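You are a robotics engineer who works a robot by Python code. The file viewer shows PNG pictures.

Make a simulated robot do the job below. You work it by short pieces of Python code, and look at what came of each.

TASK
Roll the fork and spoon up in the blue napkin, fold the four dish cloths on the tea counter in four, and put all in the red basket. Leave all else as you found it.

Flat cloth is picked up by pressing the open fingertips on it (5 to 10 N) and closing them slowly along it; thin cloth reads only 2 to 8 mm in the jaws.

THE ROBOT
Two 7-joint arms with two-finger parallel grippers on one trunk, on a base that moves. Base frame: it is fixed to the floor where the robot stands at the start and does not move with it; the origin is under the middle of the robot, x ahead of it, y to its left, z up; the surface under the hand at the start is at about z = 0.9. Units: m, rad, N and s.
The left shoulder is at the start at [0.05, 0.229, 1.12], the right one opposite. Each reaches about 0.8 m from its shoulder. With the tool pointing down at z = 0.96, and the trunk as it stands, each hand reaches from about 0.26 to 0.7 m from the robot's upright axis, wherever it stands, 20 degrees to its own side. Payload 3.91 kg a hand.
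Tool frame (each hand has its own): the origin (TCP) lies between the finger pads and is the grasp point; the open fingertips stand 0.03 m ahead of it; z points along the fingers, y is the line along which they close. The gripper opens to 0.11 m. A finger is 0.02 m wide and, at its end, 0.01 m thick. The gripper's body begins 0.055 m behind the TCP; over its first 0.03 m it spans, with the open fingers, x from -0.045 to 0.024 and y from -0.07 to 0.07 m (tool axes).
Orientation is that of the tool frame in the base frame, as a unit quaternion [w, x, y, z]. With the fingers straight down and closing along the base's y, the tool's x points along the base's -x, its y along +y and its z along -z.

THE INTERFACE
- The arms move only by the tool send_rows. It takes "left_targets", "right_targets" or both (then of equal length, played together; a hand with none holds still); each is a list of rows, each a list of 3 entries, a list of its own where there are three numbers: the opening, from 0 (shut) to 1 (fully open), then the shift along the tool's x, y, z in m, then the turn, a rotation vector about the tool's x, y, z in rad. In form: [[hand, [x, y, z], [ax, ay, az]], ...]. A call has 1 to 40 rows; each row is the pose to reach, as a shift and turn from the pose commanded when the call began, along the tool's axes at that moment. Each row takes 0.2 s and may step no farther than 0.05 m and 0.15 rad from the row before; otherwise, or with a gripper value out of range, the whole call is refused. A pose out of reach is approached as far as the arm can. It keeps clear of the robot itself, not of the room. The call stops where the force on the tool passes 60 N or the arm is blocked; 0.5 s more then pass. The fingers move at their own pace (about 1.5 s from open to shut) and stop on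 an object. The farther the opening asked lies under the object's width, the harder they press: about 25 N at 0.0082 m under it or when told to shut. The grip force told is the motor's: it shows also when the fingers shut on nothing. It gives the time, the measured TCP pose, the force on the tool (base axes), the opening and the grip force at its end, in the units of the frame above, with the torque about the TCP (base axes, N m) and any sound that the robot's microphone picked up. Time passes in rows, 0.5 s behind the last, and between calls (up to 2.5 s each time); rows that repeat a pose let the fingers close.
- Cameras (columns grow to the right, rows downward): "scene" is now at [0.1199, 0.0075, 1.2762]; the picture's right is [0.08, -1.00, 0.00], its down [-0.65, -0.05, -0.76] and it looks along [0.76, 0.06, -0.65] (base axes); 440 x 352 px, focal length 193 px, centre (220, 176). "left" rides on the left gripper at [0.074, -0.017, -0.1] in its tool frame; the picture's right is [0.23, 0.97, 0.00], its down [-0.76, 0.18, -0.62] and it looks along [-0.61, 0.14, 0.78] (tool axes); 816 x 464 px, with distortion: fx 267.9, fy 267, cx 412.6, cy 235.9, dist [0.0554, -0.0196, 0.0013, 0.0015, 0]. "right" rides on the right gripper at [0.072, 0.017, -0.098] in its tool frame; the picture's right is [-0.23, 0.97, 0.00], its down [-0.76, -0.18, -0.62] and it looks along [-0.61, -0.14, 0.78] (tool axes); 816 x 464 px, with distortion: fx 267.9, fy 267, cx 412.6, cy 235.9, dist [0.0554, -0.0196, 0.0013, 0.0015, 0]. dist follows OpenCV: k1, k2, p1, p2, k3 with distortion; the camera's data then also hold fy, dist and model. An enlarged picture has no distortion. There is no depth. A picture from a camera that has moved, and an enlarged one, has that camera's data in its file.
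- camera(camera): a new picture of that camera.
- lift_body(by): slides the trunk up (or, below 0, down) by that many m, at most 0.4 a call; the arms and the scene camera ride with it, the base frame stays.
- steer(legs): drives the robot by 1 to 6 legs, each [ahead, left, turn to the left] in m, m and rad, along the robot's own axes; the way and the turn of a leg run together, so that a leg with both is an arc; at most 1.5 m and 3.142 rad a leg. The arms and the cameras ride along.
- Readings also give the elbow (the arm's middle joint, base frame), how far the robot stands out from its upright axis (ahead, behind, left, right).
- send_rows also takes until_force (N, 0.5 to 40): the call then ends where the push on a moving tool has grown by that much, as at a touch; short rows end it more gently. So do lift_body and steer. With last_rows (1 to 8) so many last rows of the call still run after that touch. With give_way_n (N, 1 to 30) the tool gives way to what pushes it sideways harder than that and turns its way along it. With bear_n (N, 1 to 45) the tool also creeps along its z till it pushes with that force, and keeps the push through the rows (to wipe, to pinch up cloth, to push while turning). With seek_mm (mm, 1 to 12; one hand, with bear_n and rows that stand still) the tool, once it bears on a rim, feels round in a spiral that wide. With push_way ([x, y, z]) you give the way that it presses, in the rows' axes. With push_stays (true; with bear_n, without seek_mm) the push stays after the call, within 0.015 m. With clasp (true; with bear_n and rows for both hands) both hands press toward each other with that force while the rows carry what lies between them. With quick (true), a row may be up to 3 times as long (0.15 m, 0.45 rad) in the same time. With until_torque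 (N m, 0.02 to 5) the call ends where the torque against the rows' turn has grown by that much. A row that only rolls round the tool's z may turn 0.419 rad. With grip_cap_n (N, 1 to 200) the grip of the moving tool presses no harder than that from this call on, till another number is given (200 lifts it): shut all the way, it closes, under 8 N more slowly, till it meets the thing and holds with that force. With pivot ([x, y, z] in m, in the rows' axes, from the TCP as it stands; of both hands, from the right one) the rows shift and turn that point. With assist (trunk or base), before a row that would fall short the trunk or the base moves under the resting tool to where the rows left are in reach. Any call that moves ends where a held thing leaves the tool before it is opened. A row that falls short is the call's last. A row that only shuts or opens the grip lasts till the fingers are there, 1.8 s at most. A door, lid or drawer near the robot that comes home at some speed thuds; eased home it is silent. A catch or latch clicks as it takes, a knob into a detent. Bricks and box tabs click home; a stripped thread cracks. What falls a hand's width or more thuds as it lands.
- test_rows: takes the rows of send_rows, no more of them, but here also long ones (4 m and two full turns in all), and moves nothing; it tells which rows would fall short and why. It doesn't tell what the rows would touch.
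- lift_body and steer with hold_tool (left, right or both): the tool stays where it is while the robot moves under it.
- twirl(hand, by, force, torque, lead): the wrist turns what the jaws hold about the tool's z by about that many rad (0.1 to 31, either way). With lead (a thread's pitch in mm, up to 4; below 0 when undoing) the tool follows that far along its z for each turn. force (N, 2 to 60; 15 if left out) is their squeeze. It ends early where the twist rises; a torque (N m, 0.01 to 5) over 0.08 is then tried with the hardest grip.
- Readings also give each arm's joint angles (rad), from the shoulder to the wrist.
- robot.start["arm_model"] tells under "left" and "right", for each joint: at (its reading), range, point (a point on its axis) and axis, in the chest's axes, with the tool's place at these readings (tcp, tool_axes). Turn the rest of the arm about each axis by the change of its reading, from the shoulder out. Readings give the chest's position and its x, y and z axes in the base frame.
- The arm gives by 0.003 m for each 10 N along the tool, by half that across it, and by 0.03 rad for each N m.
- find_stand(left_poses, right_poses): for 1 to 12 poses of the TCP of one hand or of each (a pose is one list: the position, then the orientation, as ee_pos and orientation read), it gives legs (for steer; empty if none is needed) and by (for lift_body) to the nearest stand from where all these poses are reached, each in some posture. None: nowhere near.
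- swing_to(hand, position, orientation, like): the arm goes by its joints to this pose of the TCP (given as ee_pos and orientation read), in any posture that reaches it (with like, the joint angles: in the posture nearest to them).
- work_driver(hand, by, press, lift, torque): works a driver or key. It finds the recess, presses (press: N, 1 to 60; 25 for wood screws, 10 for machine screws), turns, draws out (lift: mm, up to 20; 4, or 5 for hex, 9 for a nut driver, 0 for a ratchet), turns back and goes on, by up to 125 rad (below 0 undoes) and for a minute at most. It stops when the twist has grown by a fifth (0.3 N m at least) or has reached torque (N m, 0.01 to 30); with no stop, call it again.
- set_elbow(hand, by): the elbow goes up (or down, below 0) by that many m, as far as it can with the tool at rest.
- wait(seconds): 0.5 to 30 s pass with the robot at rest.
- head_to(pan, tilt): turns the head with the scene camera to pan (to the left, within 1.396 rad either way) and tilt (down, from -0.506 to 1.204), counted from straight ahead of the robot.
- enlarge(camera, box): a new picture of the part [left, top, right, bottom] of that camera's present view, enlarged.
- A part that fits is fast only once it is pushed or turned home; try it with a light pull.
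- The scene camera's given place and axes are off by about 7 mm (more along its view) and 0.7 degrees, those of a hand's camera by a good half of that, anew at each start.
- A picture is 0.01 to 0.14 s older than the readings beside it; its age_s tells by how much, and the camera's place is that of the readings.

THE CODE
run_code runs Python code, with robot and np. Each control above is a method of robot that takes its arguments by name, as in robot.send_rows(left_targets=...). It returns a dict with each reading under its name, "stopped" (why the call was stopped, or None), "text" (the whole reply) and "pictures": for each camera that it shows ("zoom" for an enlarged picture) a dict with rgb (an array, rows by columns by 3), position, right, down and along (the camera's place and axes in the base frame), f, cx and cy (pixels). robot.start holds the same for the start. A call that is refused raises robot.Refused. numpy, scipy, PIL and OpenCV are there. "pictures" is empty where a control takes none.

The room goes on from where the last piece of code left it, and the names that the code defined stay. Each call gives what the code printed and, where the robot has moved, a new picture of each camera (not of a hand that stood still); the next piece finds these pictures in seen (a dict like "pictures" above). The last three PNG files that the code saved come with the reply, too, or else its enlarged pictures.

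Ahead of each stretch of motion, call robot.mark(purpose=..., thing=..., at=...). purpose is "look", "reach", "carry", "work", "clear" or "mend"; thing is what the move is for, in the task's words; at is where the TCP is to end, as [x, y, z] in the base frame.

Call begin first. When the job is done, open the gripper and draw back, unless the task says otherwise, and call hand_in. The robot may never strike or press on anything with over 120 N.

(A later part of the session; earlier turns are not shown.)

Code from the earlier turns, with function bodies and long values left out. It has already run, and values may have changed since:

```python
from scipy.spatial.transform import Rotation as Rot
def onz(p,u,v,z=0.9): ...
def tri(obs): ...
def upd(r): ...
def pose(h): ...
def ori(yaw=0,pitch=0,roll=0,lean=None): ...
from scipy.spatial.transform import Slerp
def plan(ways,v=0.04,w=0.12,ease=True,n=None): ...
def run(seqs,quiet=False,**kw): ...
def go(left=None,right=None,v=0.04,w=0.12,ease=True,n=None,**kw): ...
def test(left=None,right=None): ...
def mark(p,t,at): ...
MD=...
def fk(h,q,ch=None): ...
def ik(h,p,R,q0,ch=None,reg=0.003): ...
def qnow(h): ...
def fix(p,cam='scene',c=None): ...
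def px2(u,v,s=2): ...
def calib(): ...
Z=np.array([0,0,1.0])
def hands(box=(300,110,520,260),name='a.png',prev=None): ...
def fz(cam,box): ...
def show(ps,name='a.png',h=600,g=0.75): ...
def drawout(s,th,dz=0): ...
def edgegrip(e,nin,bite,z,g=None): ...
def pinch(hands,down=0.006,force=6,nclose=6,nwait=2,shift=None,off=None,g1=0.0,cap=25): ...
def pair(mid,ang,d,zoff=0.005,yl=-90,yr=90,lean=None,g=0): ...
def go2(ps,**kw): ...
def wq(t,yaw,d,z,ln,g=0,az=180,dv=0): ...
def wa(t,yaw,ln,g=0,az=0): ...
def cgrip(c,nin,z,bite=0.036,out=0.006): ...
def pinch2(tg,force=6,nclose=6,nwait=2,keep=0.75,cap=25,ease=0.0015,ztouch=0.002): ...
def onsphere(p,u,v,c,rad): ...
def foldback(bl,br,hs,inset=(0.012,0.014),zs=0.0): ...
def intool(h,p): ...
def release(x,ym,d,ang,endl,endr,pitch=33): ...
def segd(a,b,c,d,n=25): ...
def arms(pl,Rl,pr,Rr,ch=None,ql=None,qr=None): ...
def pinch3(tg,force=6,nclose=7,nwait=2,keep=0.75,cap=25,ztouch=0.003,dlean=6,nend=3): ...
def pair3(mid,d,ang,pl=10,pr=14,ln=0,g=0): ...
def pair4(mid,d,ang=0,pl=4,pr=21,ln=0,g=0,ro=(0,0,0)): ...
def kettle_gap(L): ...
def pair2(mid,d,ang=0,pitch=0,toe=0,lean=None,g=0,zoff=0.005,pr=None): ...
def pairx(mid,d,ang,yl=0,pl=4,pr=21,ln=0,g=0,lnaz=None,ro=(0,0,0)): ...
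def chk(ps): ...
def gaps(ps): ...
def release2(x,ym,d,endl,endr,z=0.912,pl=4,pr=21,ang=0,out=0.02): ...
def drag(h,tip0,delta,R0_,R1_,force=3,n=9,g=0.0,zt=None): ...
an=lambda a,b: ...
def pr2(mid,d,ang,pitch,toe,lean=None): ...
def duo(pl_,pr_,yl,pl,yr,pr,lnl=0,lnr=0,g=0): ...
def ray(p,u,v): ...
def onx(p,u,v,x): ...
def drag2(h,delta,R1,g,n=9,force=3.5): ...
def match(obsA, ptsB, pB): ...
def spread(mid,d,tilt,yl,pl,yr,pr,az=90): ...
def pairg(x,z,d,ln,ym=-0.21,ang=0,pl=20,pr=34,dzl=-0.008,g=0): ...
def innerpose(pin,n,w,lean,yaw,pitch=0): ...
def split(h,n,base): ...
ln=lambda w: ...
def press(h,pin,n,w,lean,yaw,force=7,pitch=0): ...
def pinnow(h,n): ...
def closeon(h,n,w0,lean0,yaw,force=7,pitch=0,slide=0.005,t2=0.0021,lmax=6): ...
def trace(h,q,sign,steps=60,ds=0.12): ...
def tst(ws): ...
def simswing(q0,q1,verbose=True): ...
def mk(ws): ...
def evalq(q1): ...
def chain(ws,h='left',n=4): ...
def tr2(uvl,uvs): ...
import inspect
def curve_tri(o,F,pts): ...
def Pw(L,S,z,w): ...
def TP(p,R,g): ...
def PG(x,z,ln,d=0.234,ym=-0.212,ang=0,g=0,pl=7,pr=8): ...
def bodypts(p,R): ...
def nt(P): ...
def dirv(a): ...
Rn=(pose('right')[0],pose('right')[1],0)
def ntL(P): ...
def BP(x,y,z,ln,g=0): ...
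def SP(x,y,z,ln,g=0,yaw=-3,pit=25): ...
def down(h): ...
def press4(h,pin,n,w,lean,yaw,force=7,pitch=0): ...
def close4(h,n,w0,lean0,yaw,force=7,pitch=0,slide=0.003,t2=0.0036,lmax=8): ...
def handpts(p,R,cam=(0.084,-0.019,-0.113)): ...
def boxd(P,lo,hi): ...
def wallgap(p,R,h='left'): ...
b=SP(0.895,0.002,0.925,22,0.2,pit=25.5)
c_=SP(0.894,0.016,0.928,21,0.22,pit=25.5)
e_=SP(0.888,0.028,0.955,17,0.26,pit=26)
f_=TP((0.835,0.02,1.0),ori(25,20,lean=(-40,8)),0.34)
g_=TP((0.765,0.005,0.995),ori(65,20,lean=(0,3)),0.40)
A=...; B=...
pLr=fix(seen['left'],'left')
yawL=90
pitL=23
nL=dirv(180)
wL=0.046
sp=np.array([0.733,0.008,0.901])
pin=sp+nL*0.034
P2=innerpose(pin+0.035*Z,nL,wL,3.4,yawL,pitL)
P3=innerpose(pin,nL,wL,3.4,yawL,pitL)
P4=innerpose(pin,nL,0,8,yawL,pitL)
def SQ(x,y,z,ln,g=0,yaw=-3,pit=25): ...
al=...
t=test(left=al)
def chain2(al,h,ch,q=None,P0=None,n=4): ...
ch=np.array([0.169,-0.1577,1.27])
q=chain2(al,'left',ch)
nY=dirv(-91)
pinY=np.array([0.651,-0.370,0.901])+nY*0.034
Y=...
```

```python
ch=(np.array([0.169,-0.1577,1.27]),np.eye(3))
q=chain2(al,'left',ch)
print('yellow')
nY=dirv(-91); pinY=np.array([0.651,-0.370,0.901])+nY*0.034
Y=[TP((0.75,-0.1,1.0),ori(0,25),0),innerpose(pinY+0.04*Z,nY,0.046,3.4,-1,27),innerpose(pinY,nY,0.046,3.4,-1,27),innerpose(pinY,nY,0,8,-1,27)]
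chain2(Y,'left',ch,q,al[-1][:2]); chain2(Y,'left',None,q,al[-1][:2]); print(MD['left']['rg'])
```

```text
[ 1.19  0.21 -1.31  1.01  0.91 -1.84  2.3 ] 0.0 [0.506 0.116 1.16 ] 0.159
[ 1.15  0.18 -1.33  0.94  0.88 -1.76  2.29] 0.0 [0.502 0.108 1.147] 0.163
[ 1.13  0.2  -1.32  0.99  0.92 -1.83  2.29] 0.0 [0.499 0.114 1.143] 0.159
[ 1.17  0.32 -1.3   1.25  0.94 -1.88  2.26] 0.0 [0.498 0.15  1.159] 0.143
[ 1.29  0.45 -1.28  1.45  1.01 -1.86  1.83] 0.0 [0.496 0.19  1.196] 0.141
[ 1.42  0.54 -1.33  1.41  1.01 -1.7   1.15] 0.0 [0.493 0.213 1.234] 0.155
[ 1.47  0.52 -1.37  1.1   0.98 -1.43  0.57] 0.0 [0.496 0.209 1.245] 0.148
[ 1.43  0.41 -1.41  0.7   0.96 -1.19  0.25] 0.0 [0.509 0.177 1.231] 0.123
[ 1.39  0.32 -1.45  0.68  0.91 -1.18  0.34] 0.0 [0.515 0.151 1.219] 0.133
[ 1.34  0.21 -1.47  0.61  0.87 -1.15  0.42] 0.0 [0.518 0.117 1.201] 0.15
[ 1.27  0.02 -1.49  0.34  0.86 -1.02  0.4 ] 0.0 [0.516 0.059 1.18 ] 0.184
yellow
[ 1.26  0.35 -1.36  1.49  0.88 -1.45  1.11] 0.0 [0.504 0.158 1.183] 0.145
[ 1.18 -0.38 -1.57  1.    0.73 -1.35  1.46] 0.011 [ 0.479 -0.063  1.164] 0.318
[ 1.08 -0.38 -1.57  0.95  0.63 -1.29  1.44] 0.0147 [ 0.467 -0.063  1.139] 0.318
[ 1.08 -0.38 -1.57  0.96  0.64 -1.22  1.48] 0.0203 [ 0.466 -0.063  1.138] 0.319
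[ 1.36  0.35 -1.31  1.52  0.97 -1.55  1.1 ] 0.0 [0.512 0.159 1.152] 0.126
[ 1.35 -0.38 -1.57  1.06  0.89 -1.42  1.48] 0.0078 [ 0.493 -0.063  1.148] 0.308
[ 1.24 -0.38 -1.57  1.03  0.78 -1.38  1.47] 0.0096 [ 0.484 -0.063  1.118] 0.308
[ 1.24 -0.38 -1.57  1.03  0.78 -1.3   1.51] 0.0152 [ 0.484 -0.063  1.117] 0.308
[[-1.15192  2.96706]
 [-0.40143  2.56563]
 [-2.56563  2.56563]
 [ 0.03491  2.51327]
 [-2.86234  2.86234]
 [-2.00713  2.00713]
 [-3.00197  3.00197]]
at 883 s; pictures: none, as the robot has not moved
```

```python
sp=np.array([0.7355,0.0145,0.901])+0.004*dirv(90); pin=sp+nL*0.034; pitL=24; yawL=89; nL=dirv(179)
P2=innerpose(pin+0.035*Z,nL,wL,3.4,yawL,pitL); P3=innerpose(pin,nL,wL,3.4,yawL,pitL)
mark('reach','orange dish cloth',P3[0])
r=upd(robot.lift_body(by=0.06,hold_tool='both')); print(r['chest position'],r['stopped'])
r=go(left=[P2],v=0.022,w=0.11)
pL=fz('left',[230,0,680,280]); B=show([pL],'b.png',h=700,g=0.7)
```

```text
[0.1693, -0.1578, 1.2692] None
t=886.3 stopped=None
 left tcp [0.7256 0.0062 0.9631] tip [0.7243 0.0185 0.9358] F [0.1, -0.3, 0.2] w 0.0445 gf 0.0 elbow [0.506, 0.122, 1.1609] q [ 1.19  0.23 -1.32  1.03  0.9  -1.84  2.27]
  | left joints allow a turn about the tool's z of: [5.411, -1.396] stops so far: 2
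at 886 s; pictures: scene, left, b.png
```

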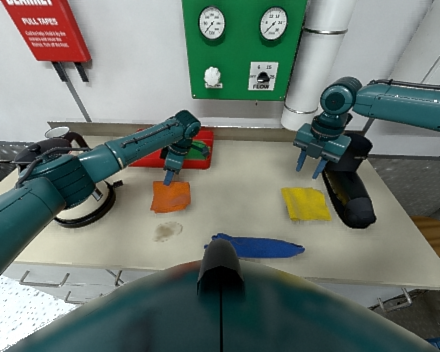

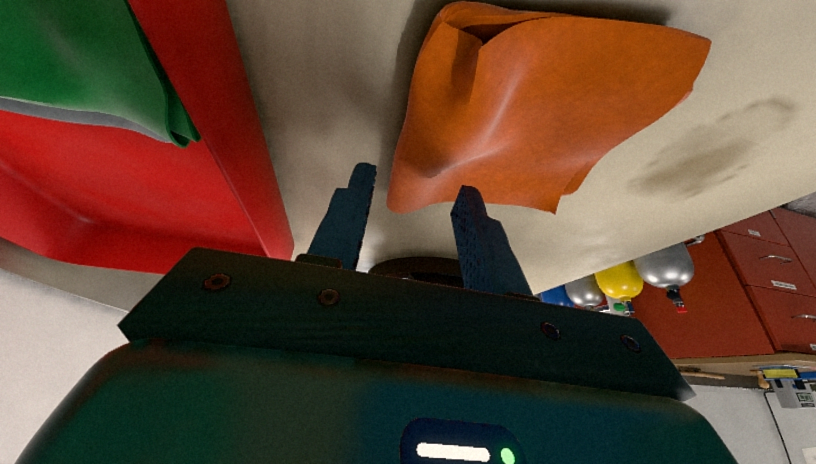

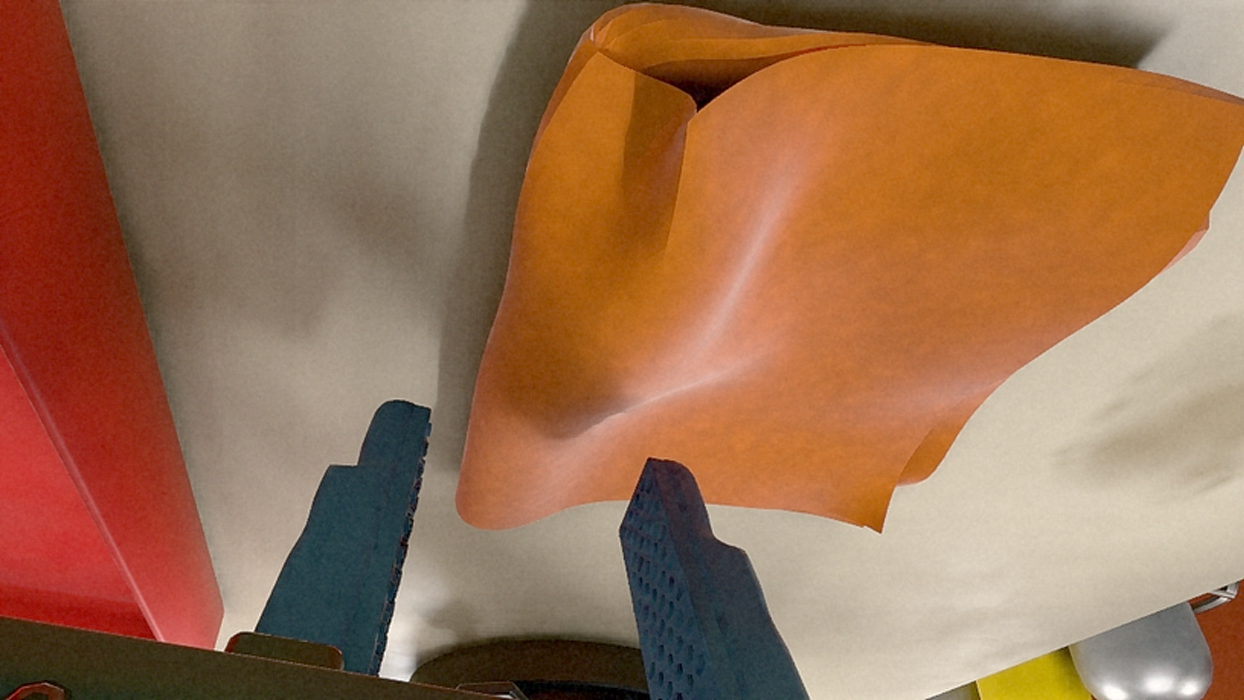

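```python
tL=dirv(yawL)
for nm,uv,z in (('right',(600,25),0.903),('a',(525,170),0.906),('mid',(497,310),0.907),('b',(470,430),0.907),('left',(458,505),0.908)):
    print(nm,*ntL(onz(*B(*uv),z)))
wL=0.051; pin=pin+0.001*nL
cop=press4('left',pin,nL,wL,3.1,yawL,pitch=pitL)
pL=fz('left',[230,0,680,280]); B=show([pL],'b.png',h=500,g=0.7)
```

```text
right [ 0.7271 -0.0509] out 0.0268 t -0.0690
a [ 0.7342 -0.029 ] out 0.0336 t -0.0469
mid [0.7345 0.001 ] out 0.0333 t -0.0169
b [0.7355 0.0412] out 0.0336 t 0.0233
left [0.735  0.0761] out 0.0325 t 0.0582
F [-0.3, 0.8, 7.5] cop 0.0239 tip [0.72631427 0.01794073 0.90069617] None
at 888 s; pictures: scene, left, b.png
```

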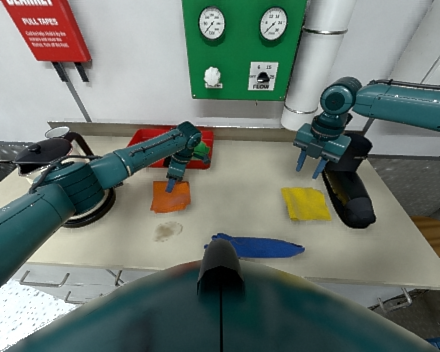

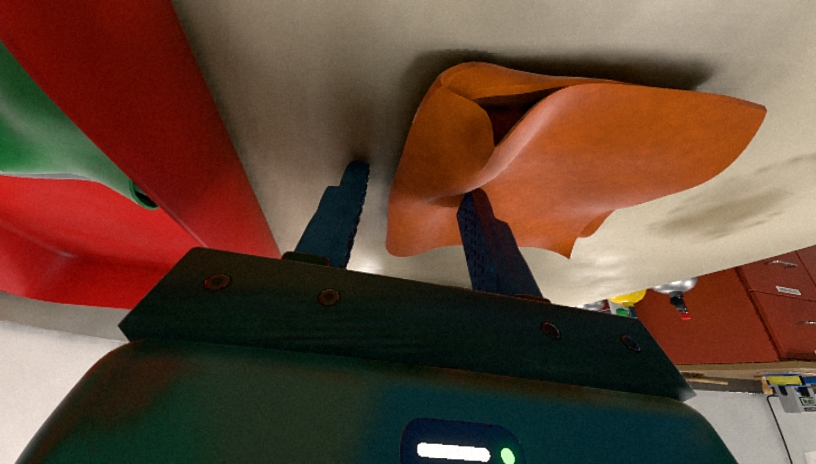

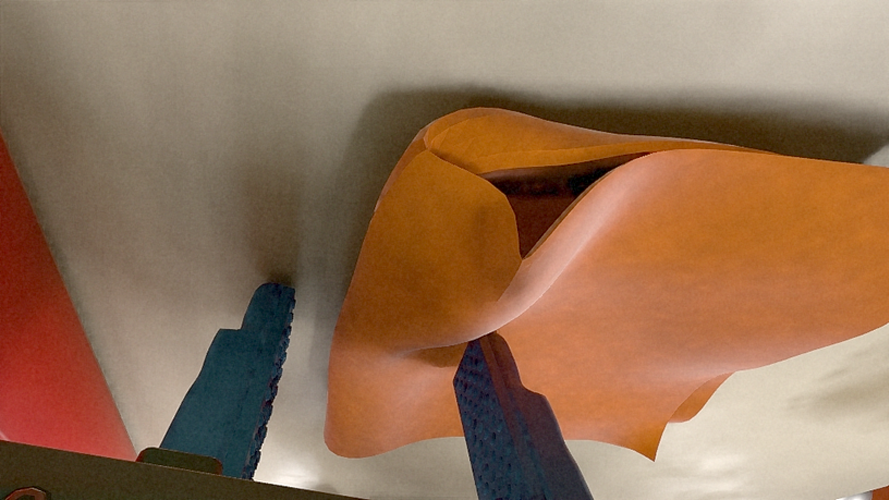

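```python
r=close4('left',nL,wL,4.6,yawL,pitch=pitL,t2=0.003)
pL=fz('left',[230,0,680,280]); B=show([pL],'b.png',h=600,g=0.7)
p1=fz('scene',[130,150,210,225]); A=show([p1],'a.png',h=600,g=0.7)
```

```text
t=890.0 stopped=None
 left tcp [0.7075 0.0056 0.9287] tip [0.7042 0.0177 0.9015] F [1.1, 0.2, 6.2] w 0.0037 gf 24.9 elbow [0.4989, 0.1182, 1.142] q [ 1.13  0.21 -1.31  0.99  0.89 -1.83  2.26]
  | left joints allow a turn about the tool's z of: [5.236, -1.396] stops so far: 2
at 890 s; pictures: scene, left, b.png, a.png
```

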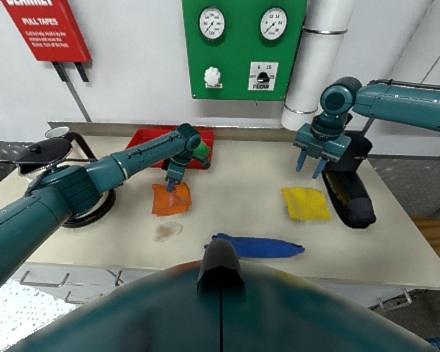

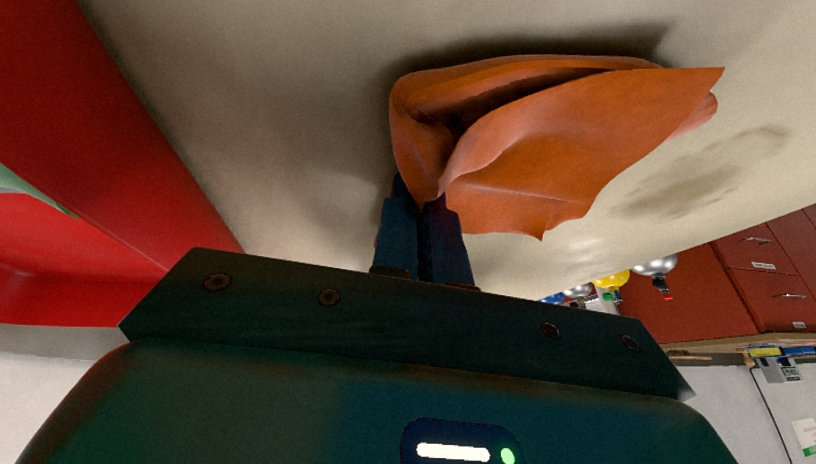

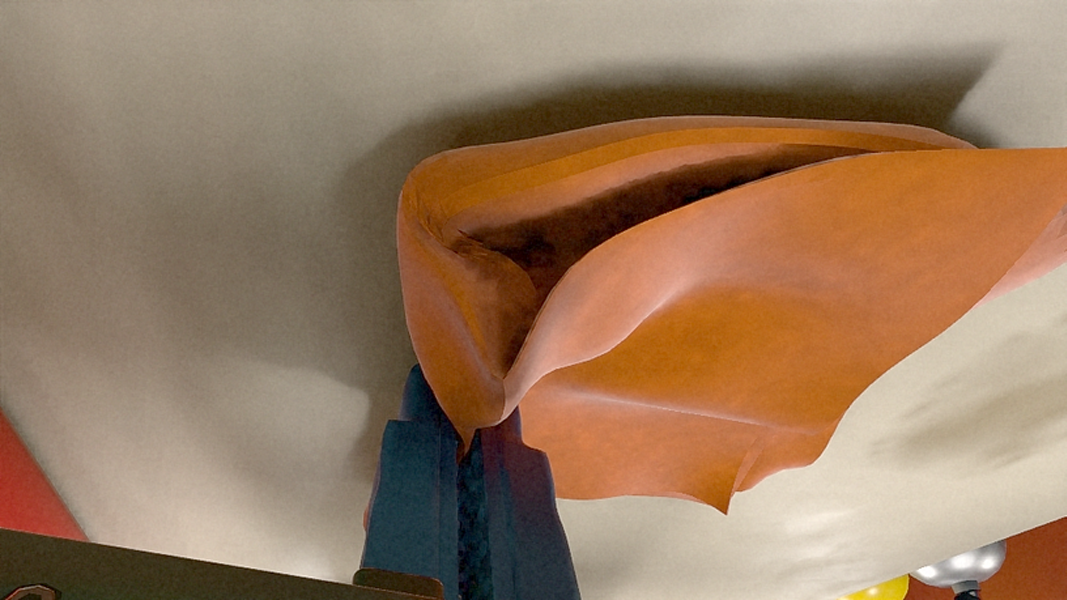

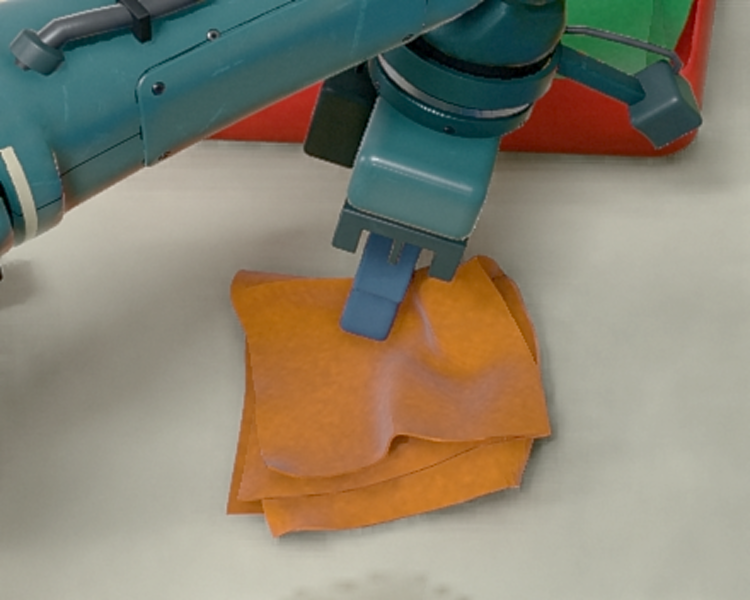

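```python
al=[SQ(0.70,0.018,0.95,5,yaw=85,pit=22),SQ(0.712,0.028,1.02,4,yaw=58,pit=19),SQ(0.745,0.05,1.06,7,yaw=32,pit=22)]
chain2(al,'left',None)
mark('carry','orange dish cloth',SQ(0.893,0.055,0.915,22)[0])
r=go(left=al,v=0.022,w=0.1)
pL=fz('left',[230,0,680,280]); B=show([pL],'b.png',h=600,g=0.7)
p1=fz('scene',[120,110,220,200]); A=show([p1],'a.png',h=700,g=0.7)
```

```text
[ 1.17  0.31 -1.28  1.21  0.92 -1.91  2.27] 0.0 [0.498 0.147 1.157] 0.144
[ 1.28  0.45 -1.26  1.45  0.99 -1.89  1.87] 0.0 [0.495 0.189 1.192] 0.14
[ 1.38  0.52 -1.31  1.48  0.99 -1.78  1.38] 0.0 [0.493 0.21  1.222] 0.151
t=893.1 stopped=None
 left tcp [0.7362 0.0415 1.0846] tip [0.744  0.0505 1.057 ] F [0.1, -0.2, -0.2] w 0.0034 gf 25.0 elbow [0.4929, 0.2118, 1.2271] q [ 1.4   0.53 -1.35  1.49  1.01 -1.77  1.4 ]
  | left joints allow a turn about the tool's z of: [4.538, -1.745] stops so far: 2
at 894 s; pictures: scene, left, b.png, a.png
```

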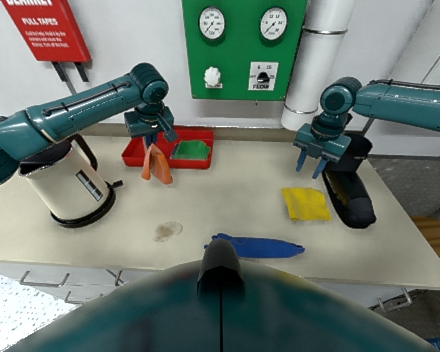

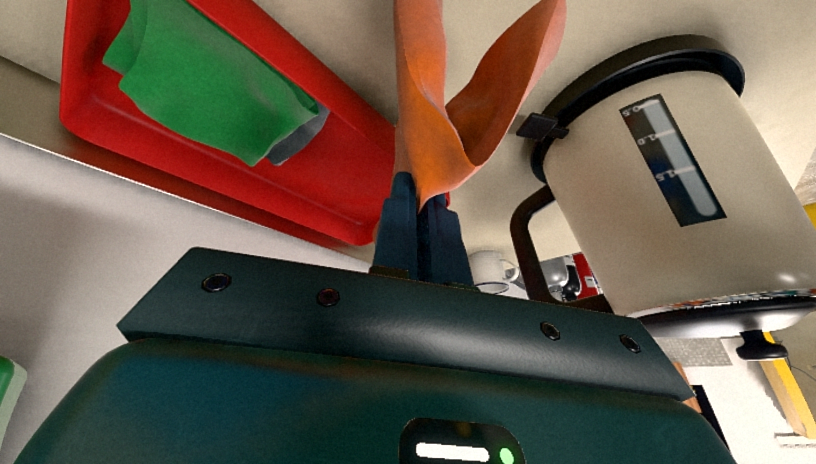

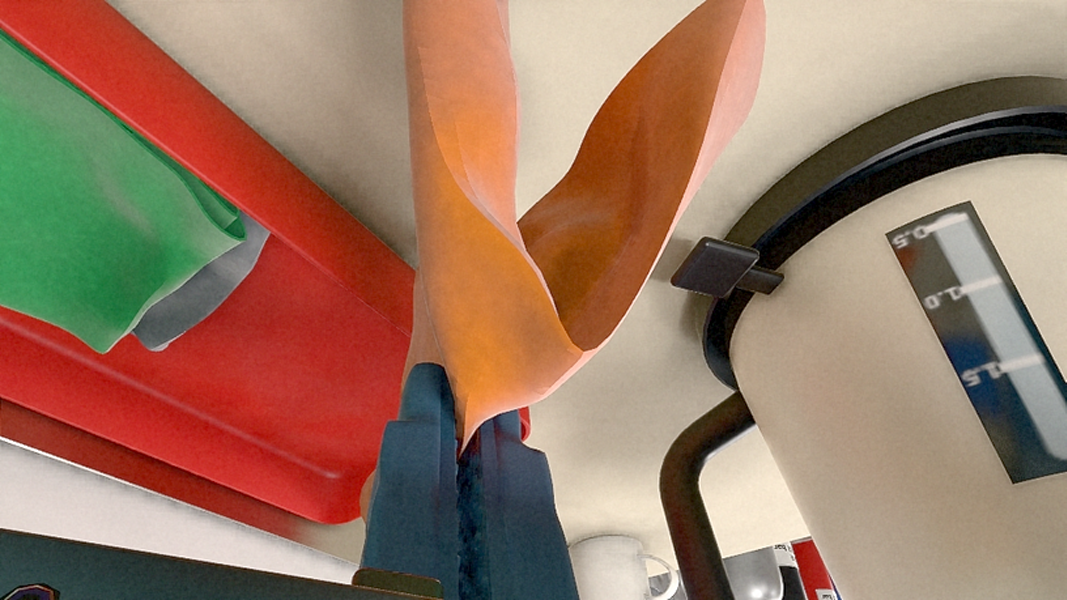

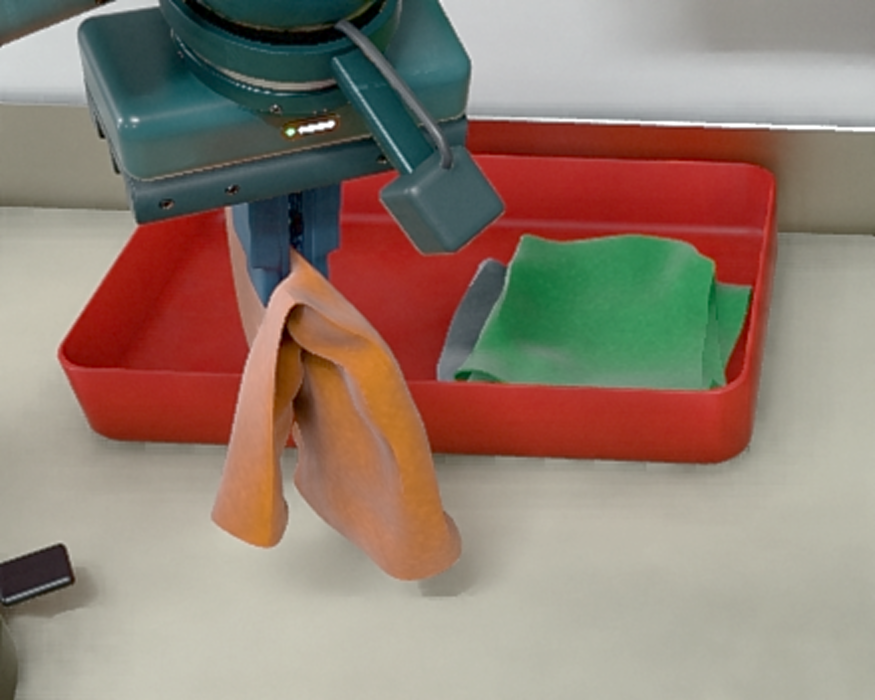

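```python
al=[SQ(0.80,0.09,1.082,10,yaw=14,pit=24),SQ(0.865,0.135,1.078,15,yaw=1,pit=25),SQ(0.900,0.172,1.04,20,pit=26)]
chain2(al,'left',None); print([wallgap(*p[:2]) for p in al])
r=go(left=al,v=0.025,w=0.1)
pL=fz('left',[200,0,650,280]); B=show([pL],'b.png',h=600,g=0.7)
p1=fz('scene',[100,95,220,185]); A=show([p1],'a.png',h=700,g=0.7)
pR=fz('right',[0,200,220,440]); C=show([pR],'c.png',h=600,g=0.6)
```

```text
[ 1.47  0.57 -1.37  1.33  1.01 -1.59  0.92] 0.0 [0.49  0.222 1.245] 0.157
[ 1.49  0.51 -1.39  1.01  1.01 -1.38  0.47] 0.0 [0.499 0.204 1.25 ] 0.148
[ 1.44  0.42 -1.43  0.73  0.97 -1.19  0.26] 0.0 [0.508 0.18  1.236] 0.127
[np.float64(0.095), np.float64(0.101), np.float64(0.122)]
t=896.7 stopped=None
 left tcp [0.8868 0.1637 1.0641] tip [0.9003 0.1722 1.0387] F [-0.3, -0.4, -0.1] w 0.0034 gf 24.7 elbow [0.509, 0.1791, 1.2351] q [ 1.45  0.42 -1.44  0.72  0.99 -1.2   0.25]
  | left joints allow a turn about the tool's z of: [3.316, -2.793] stops so far: 2
at 898 s; pictures: scene, left, b.png, a.png, c.png
```

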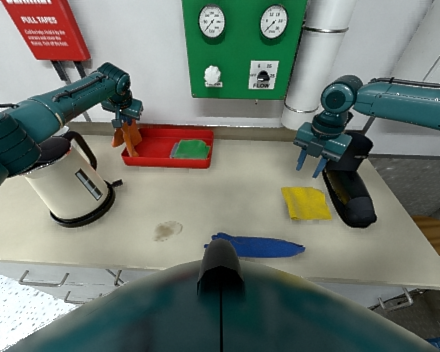

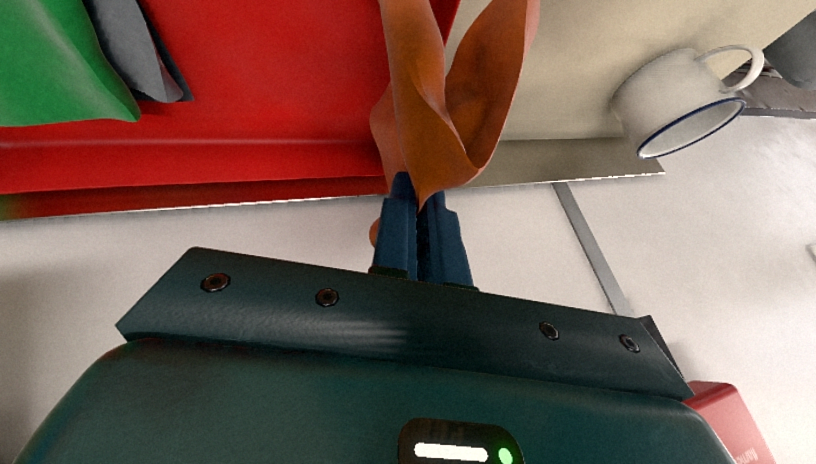

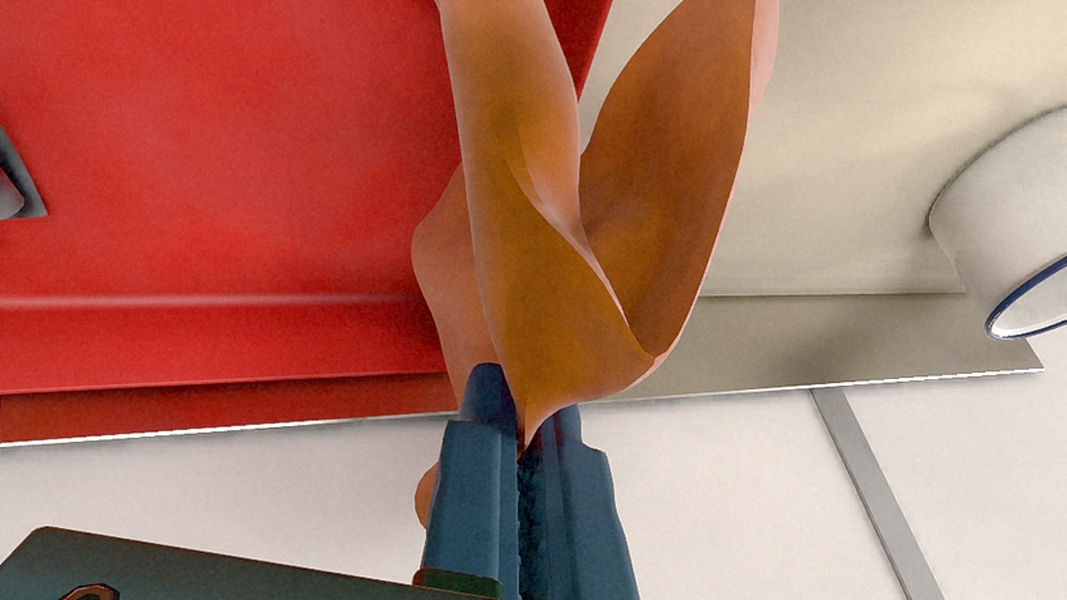

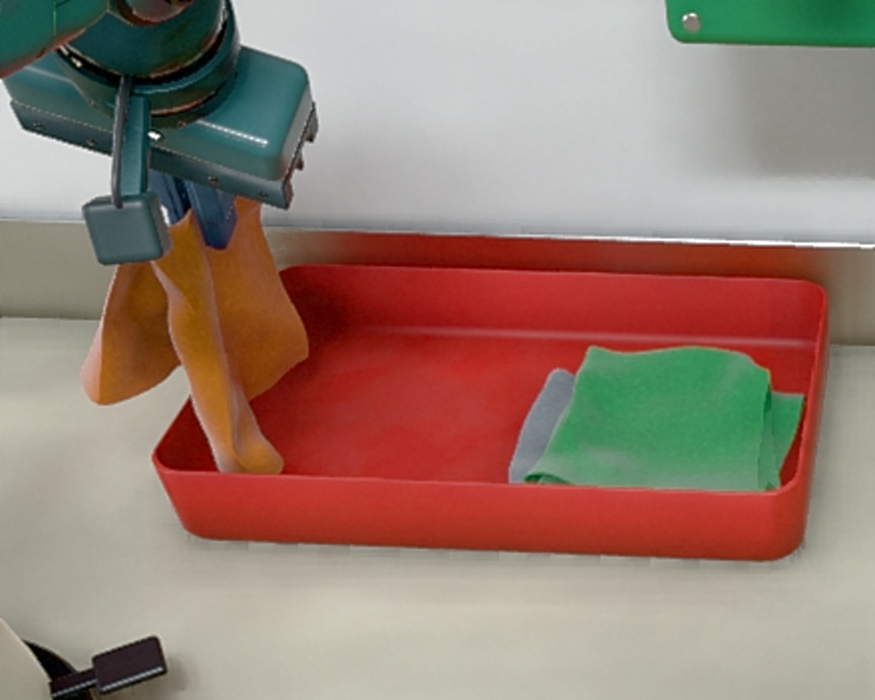

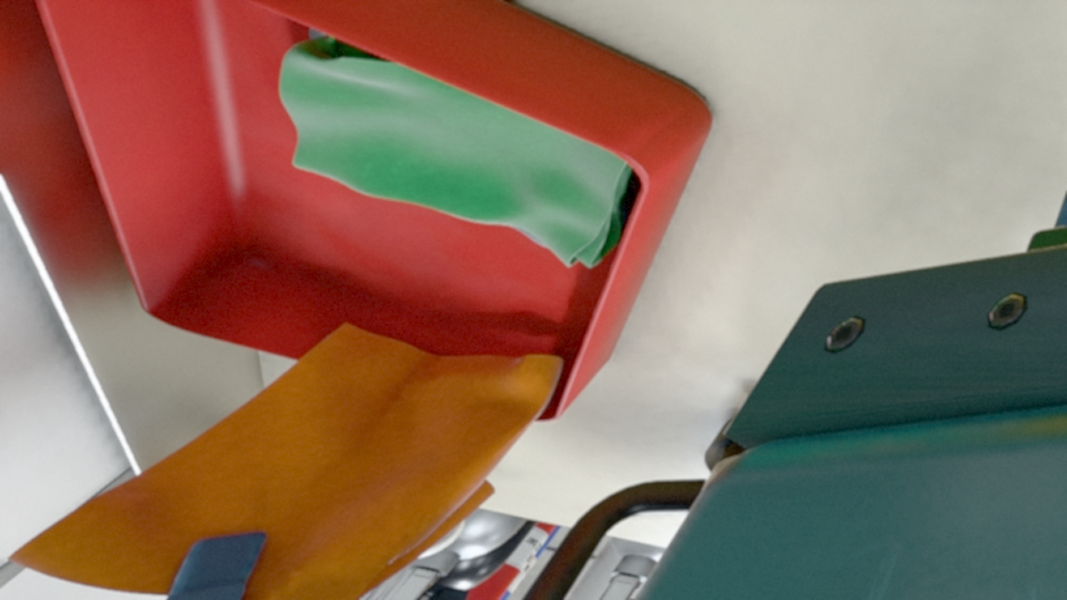

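```python
for nm,o in (('near',[A(280,468),C(560,357)]),('far',[A(308,357),C(347,323)]),('top corner',[A(88,392),C(494,488)]),('spine far',[A(262,205),C(12,558)])):
    X,e=tri(o); print(nm,np.round(X,4),np.round(e,4))
```

```text
near [0.8404 0.1524 0.9239] [0.0046 0.0046]
far [0.9389 0.165  0.9277] [0.0002 0.0002]
top corner [0.8328 0.228  0.9787] [0.005 0.005]
spine far [0.9384 0.1563 1.0407] [0.0135 0.0135]
at 898 s; pictures: none, as the robot has not moved
```

```python
al=[SQ(0.906,0.197,1.024,20,pit=27),SQ(0.906,0.188,1.005,21,pit=27),SQ(0.905,0.148,0.998,23,pit=27),SQ(0.903,0.118,0.981,24,pit=27)]
chain2(al,'left',None)
r=go(left=al,v=0.014,w=0.08)
pL=fz('left',[200,0,650,280]); B=show([pL],'b.png',h=600,g=0.7)
p1=fz('scene',[100,95,220,185]); A=show([p1],'a.png',h=700,g=0.7)
pR=fz('right',[0,200,220,440]); C=show([pR],'c.png',h=600,g=0.6)
```

```text
[ 1.43  0.43 -1.43  0.66  0.99 -1.12  0.2 ] 0.0 [0.507 0.183 1.227] 0.11
[ 1.4   0.4  -1.45  0.65  0.97 -1.09  0.24] 0.0 [0.508 0.175 1.219] 0.106
[ 1.39  0.34 -1.49  0.68  0.91 -1.13  0.34] 0.0 [0.514 0.156 1.215] 0.124
[ 1.37  0.28 -1.51  0.66  0.87 -1.13  0.4 ] 0.0 [0.517 0.136 1.207] 0.137
t=900.2 stopped=None
 left tcp [0.8887 0.1072 1.0054] tip [0.9029 0.1173 0.981 ] F [0.2, -0.5, 0.2] w 0.0034 gf 25.0 elbow [0.517, 0.1352, 1.208] q [ 1.36  0.27 -1.51  0.65  0.87 -1.12  0.41]
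  | left joints allow a turn about the tool's z of: [3.491, -2.793] stops so far: 2
at 900 s; pictures: scene, left, b.png, a.png, c.png
```

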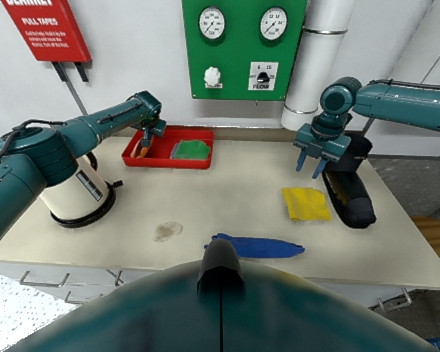

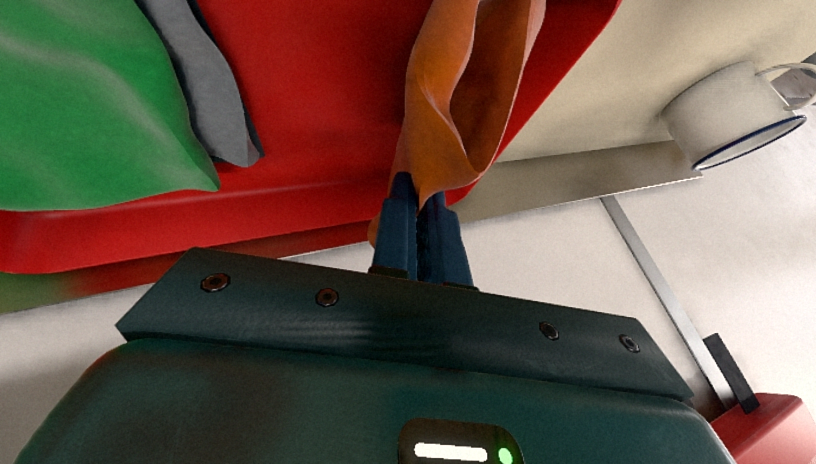

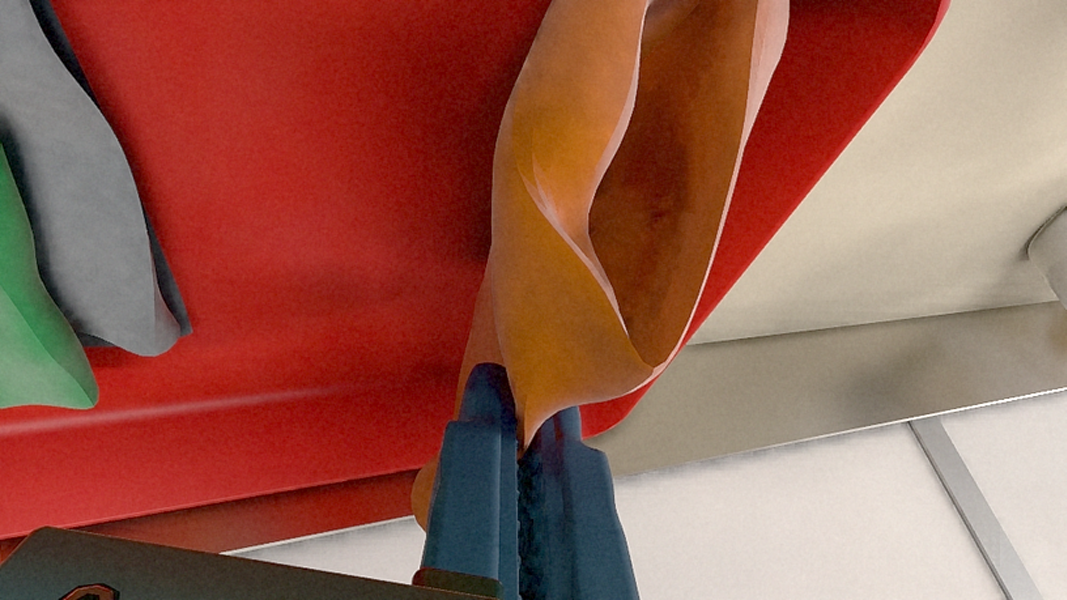

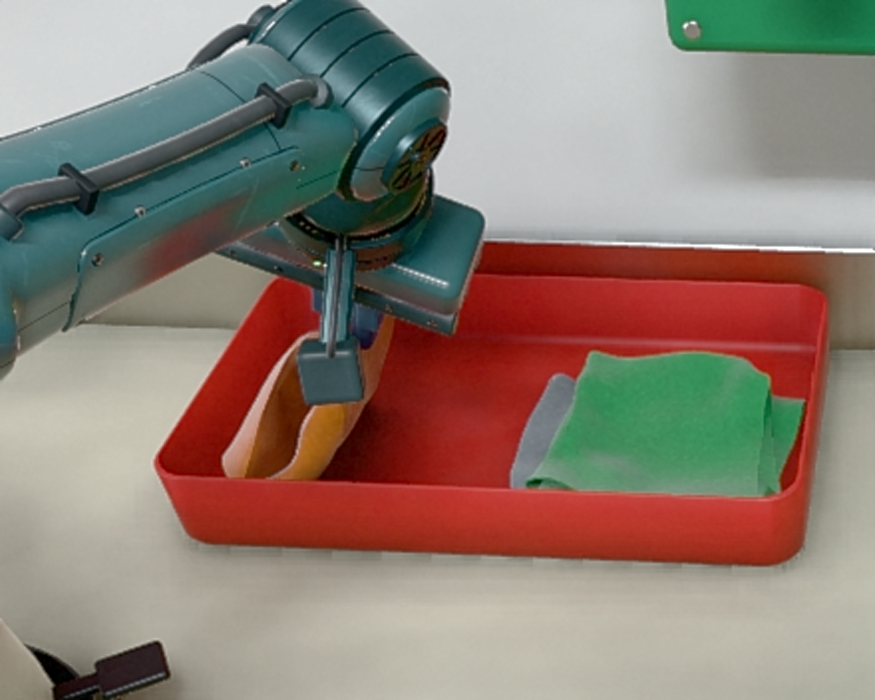

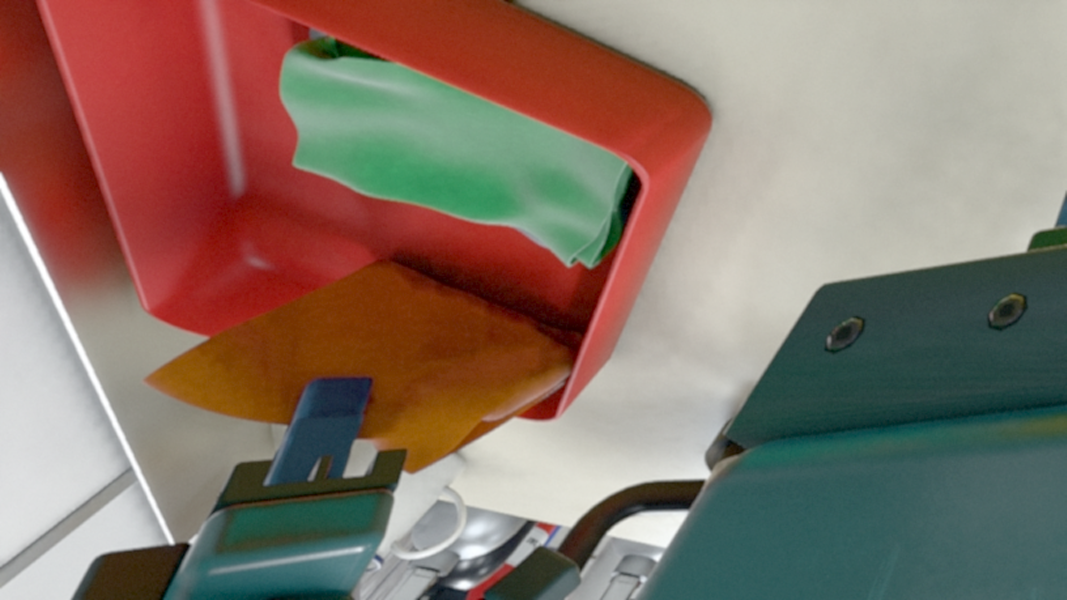

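```python
print(np.round(onz(*C(385,260),0.905),3),np.round(onz(*C(480,298),0.905),3),np.round(onz(*C(572,345),0.905),3))
al=[SQ(0.901,0.088,0.955,25,pit=27),SQ(0.899,0.064,0.928,25,pit=27),SQ(0.898,0.056,0.916,25,pit=27)]
chain2(al,'left',None); print([round(bodypts(*p[:2])[:,2].min(),3) for p in al])
r=go(left=al,v=0.013,w=0.08)
pL=fz('left',[200,0,700,280]); B=show([pL],'b.png',h=600,g=0.7)
p1=fz('scene',[100,95,220,185]); A=show([p1],'a.png',h=700,g=0.7)
pR=fz('right',[0,200,220,440]); C=show([pR],'c.png',h=600,g=0.6)
```

```text
[0.938 0.126 0.905] [0.892 0.139 0.905] [0.841 0.168 0.905]
[ 1.33  0.17 -1.53  0.56  0.84 -1.1   0.45] 0.0 [0.519 0.106 1.196] 0.155
[ 1.29  0.07 -1.54  0.42  0.83 -1.04  0.45] 0.0 [0.517 0.072 1.183] 0.177
[ 1.27  0.01 -1.54  0.33  0.83 -1.    0.44] 0.0 [0.515 0.054 1.178] 0.189
[np.float64(0.984), np.float64(0.957), np.float64(0.945)]
t=902.3 stopped=None
 left tcp [0.8839 0.0455 0.9405] tip [0.8981 0.056  0.9163] F [0.0, 0.0, 0.4] w 0.0034 gf 24.4 elbow [0.5151, 0.056, 1.177] q [ 1.26  0.02 -1.52  0.34  0.8  -1.01  0.44]
  | left joints allow a turn about the tool's z of: [3.491, -2.618] stops so far: 2
at 902 s; pictures: scene, left, b.png, a.png, c.png
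```

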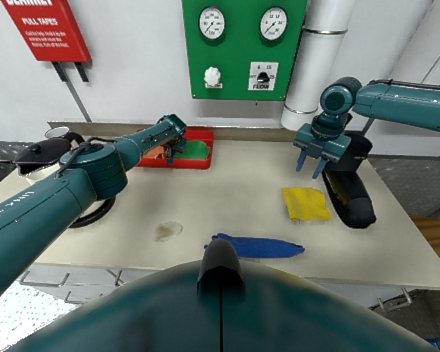

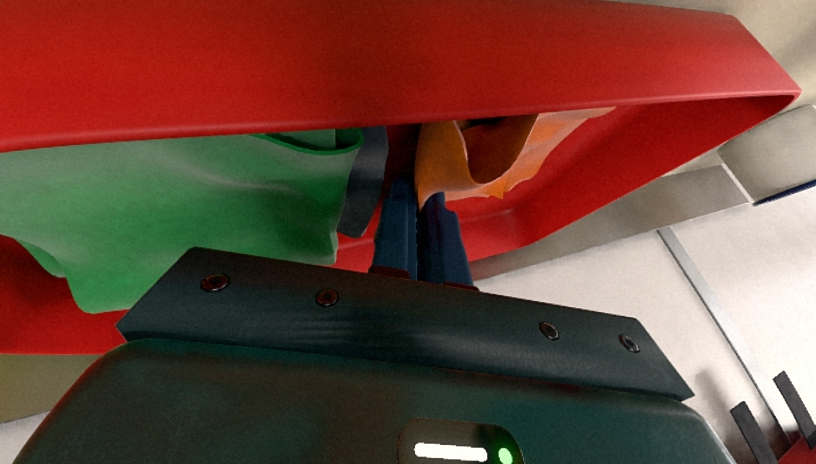

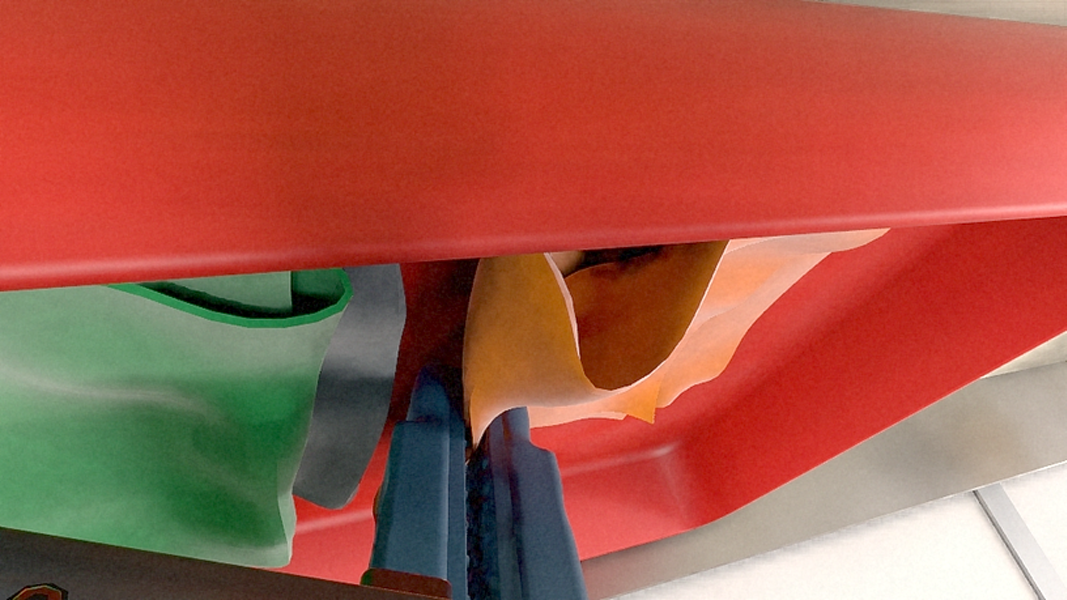

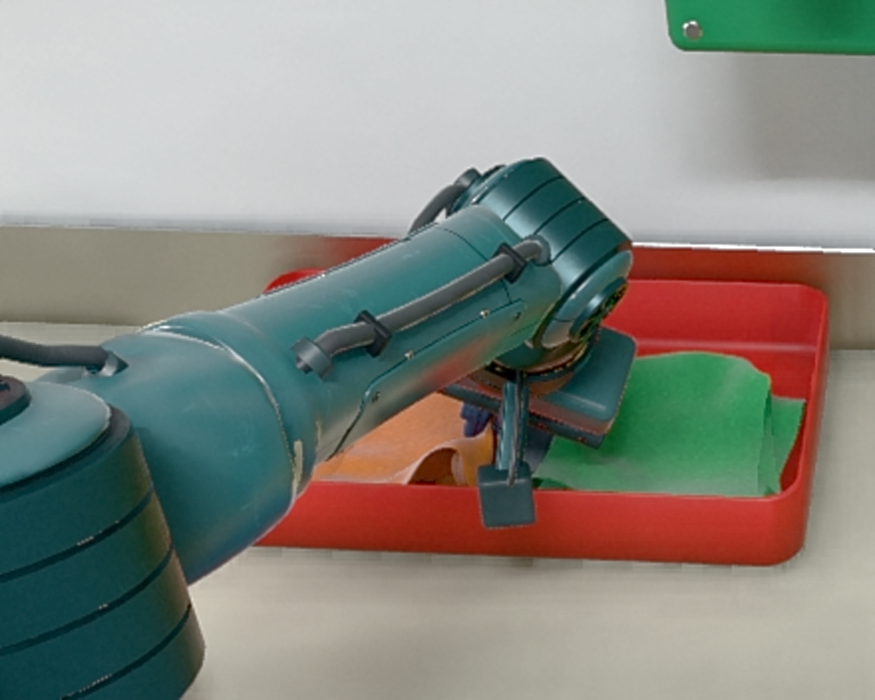

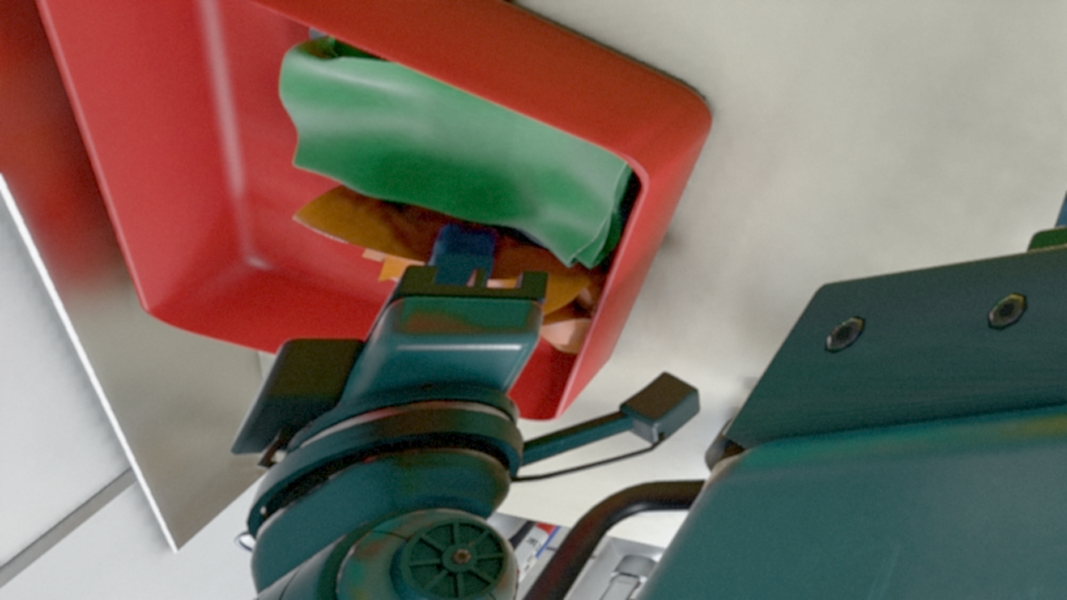

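```python
b=SQ(0.898,0.056,0.917,25,0.14,pit=27); c_=SQ(0.897,0.044,0.924,24,0.16,pit=27); e_=SQ(0.890,0.034,0.952,18,0.2,pit=26); f_=SQ(0.85,0.035,1.02,4,0.3,pit=18)
al=[b,c_,e_,f_]; t=test(left=al); print([wallgap(*p[:2]) for p in al])
if 'every row' in t['text']:
    mark('clear','orange dish cloth',f_[0])
    seq=plan({'left':[c_,e_,f_]},v=[0.006,0.016,0.028],w=0.12)
    seq['left']=[b,b]+[(p,R,max(g,0.14)) for p,R,g in seq['left'][1:]]
    r=run(seq)
    pL=fz('left',[230,20,700,260]); B=show([pL],'b.png',h=700,g=0.7)
    p1=fz('scene',[110,110,220,180]); A=show([p1],'a.png',h=700,g=0.7)
    pR=fz('right',[40,220,200,400]); C=show([pR],'c.png',h=600,g=0.6)
```

```text
every row is in reach
[np.float64(0.069), np.float64(0.062), np.float64(0.058), np.float64(0.041)]
t=904.7 stopped=None
 left tcp [0.8407 0.0339 1.0488] tip [0.8501 0.0356 1.0204] F [0.0, 0.0, -0.1] w 0.0313 gf 0.0 elbow [0.5129, 0.159, 1.2201] q [ 1.39  0.35 -1.31  0.91  1.1  -1.37  0.49]
  | left joints allow a turn about the tool's z of: [3.491, -2.618] stops so far: 2
at 905 s; pictures: scene, left, b.png, a.png, c.png
```

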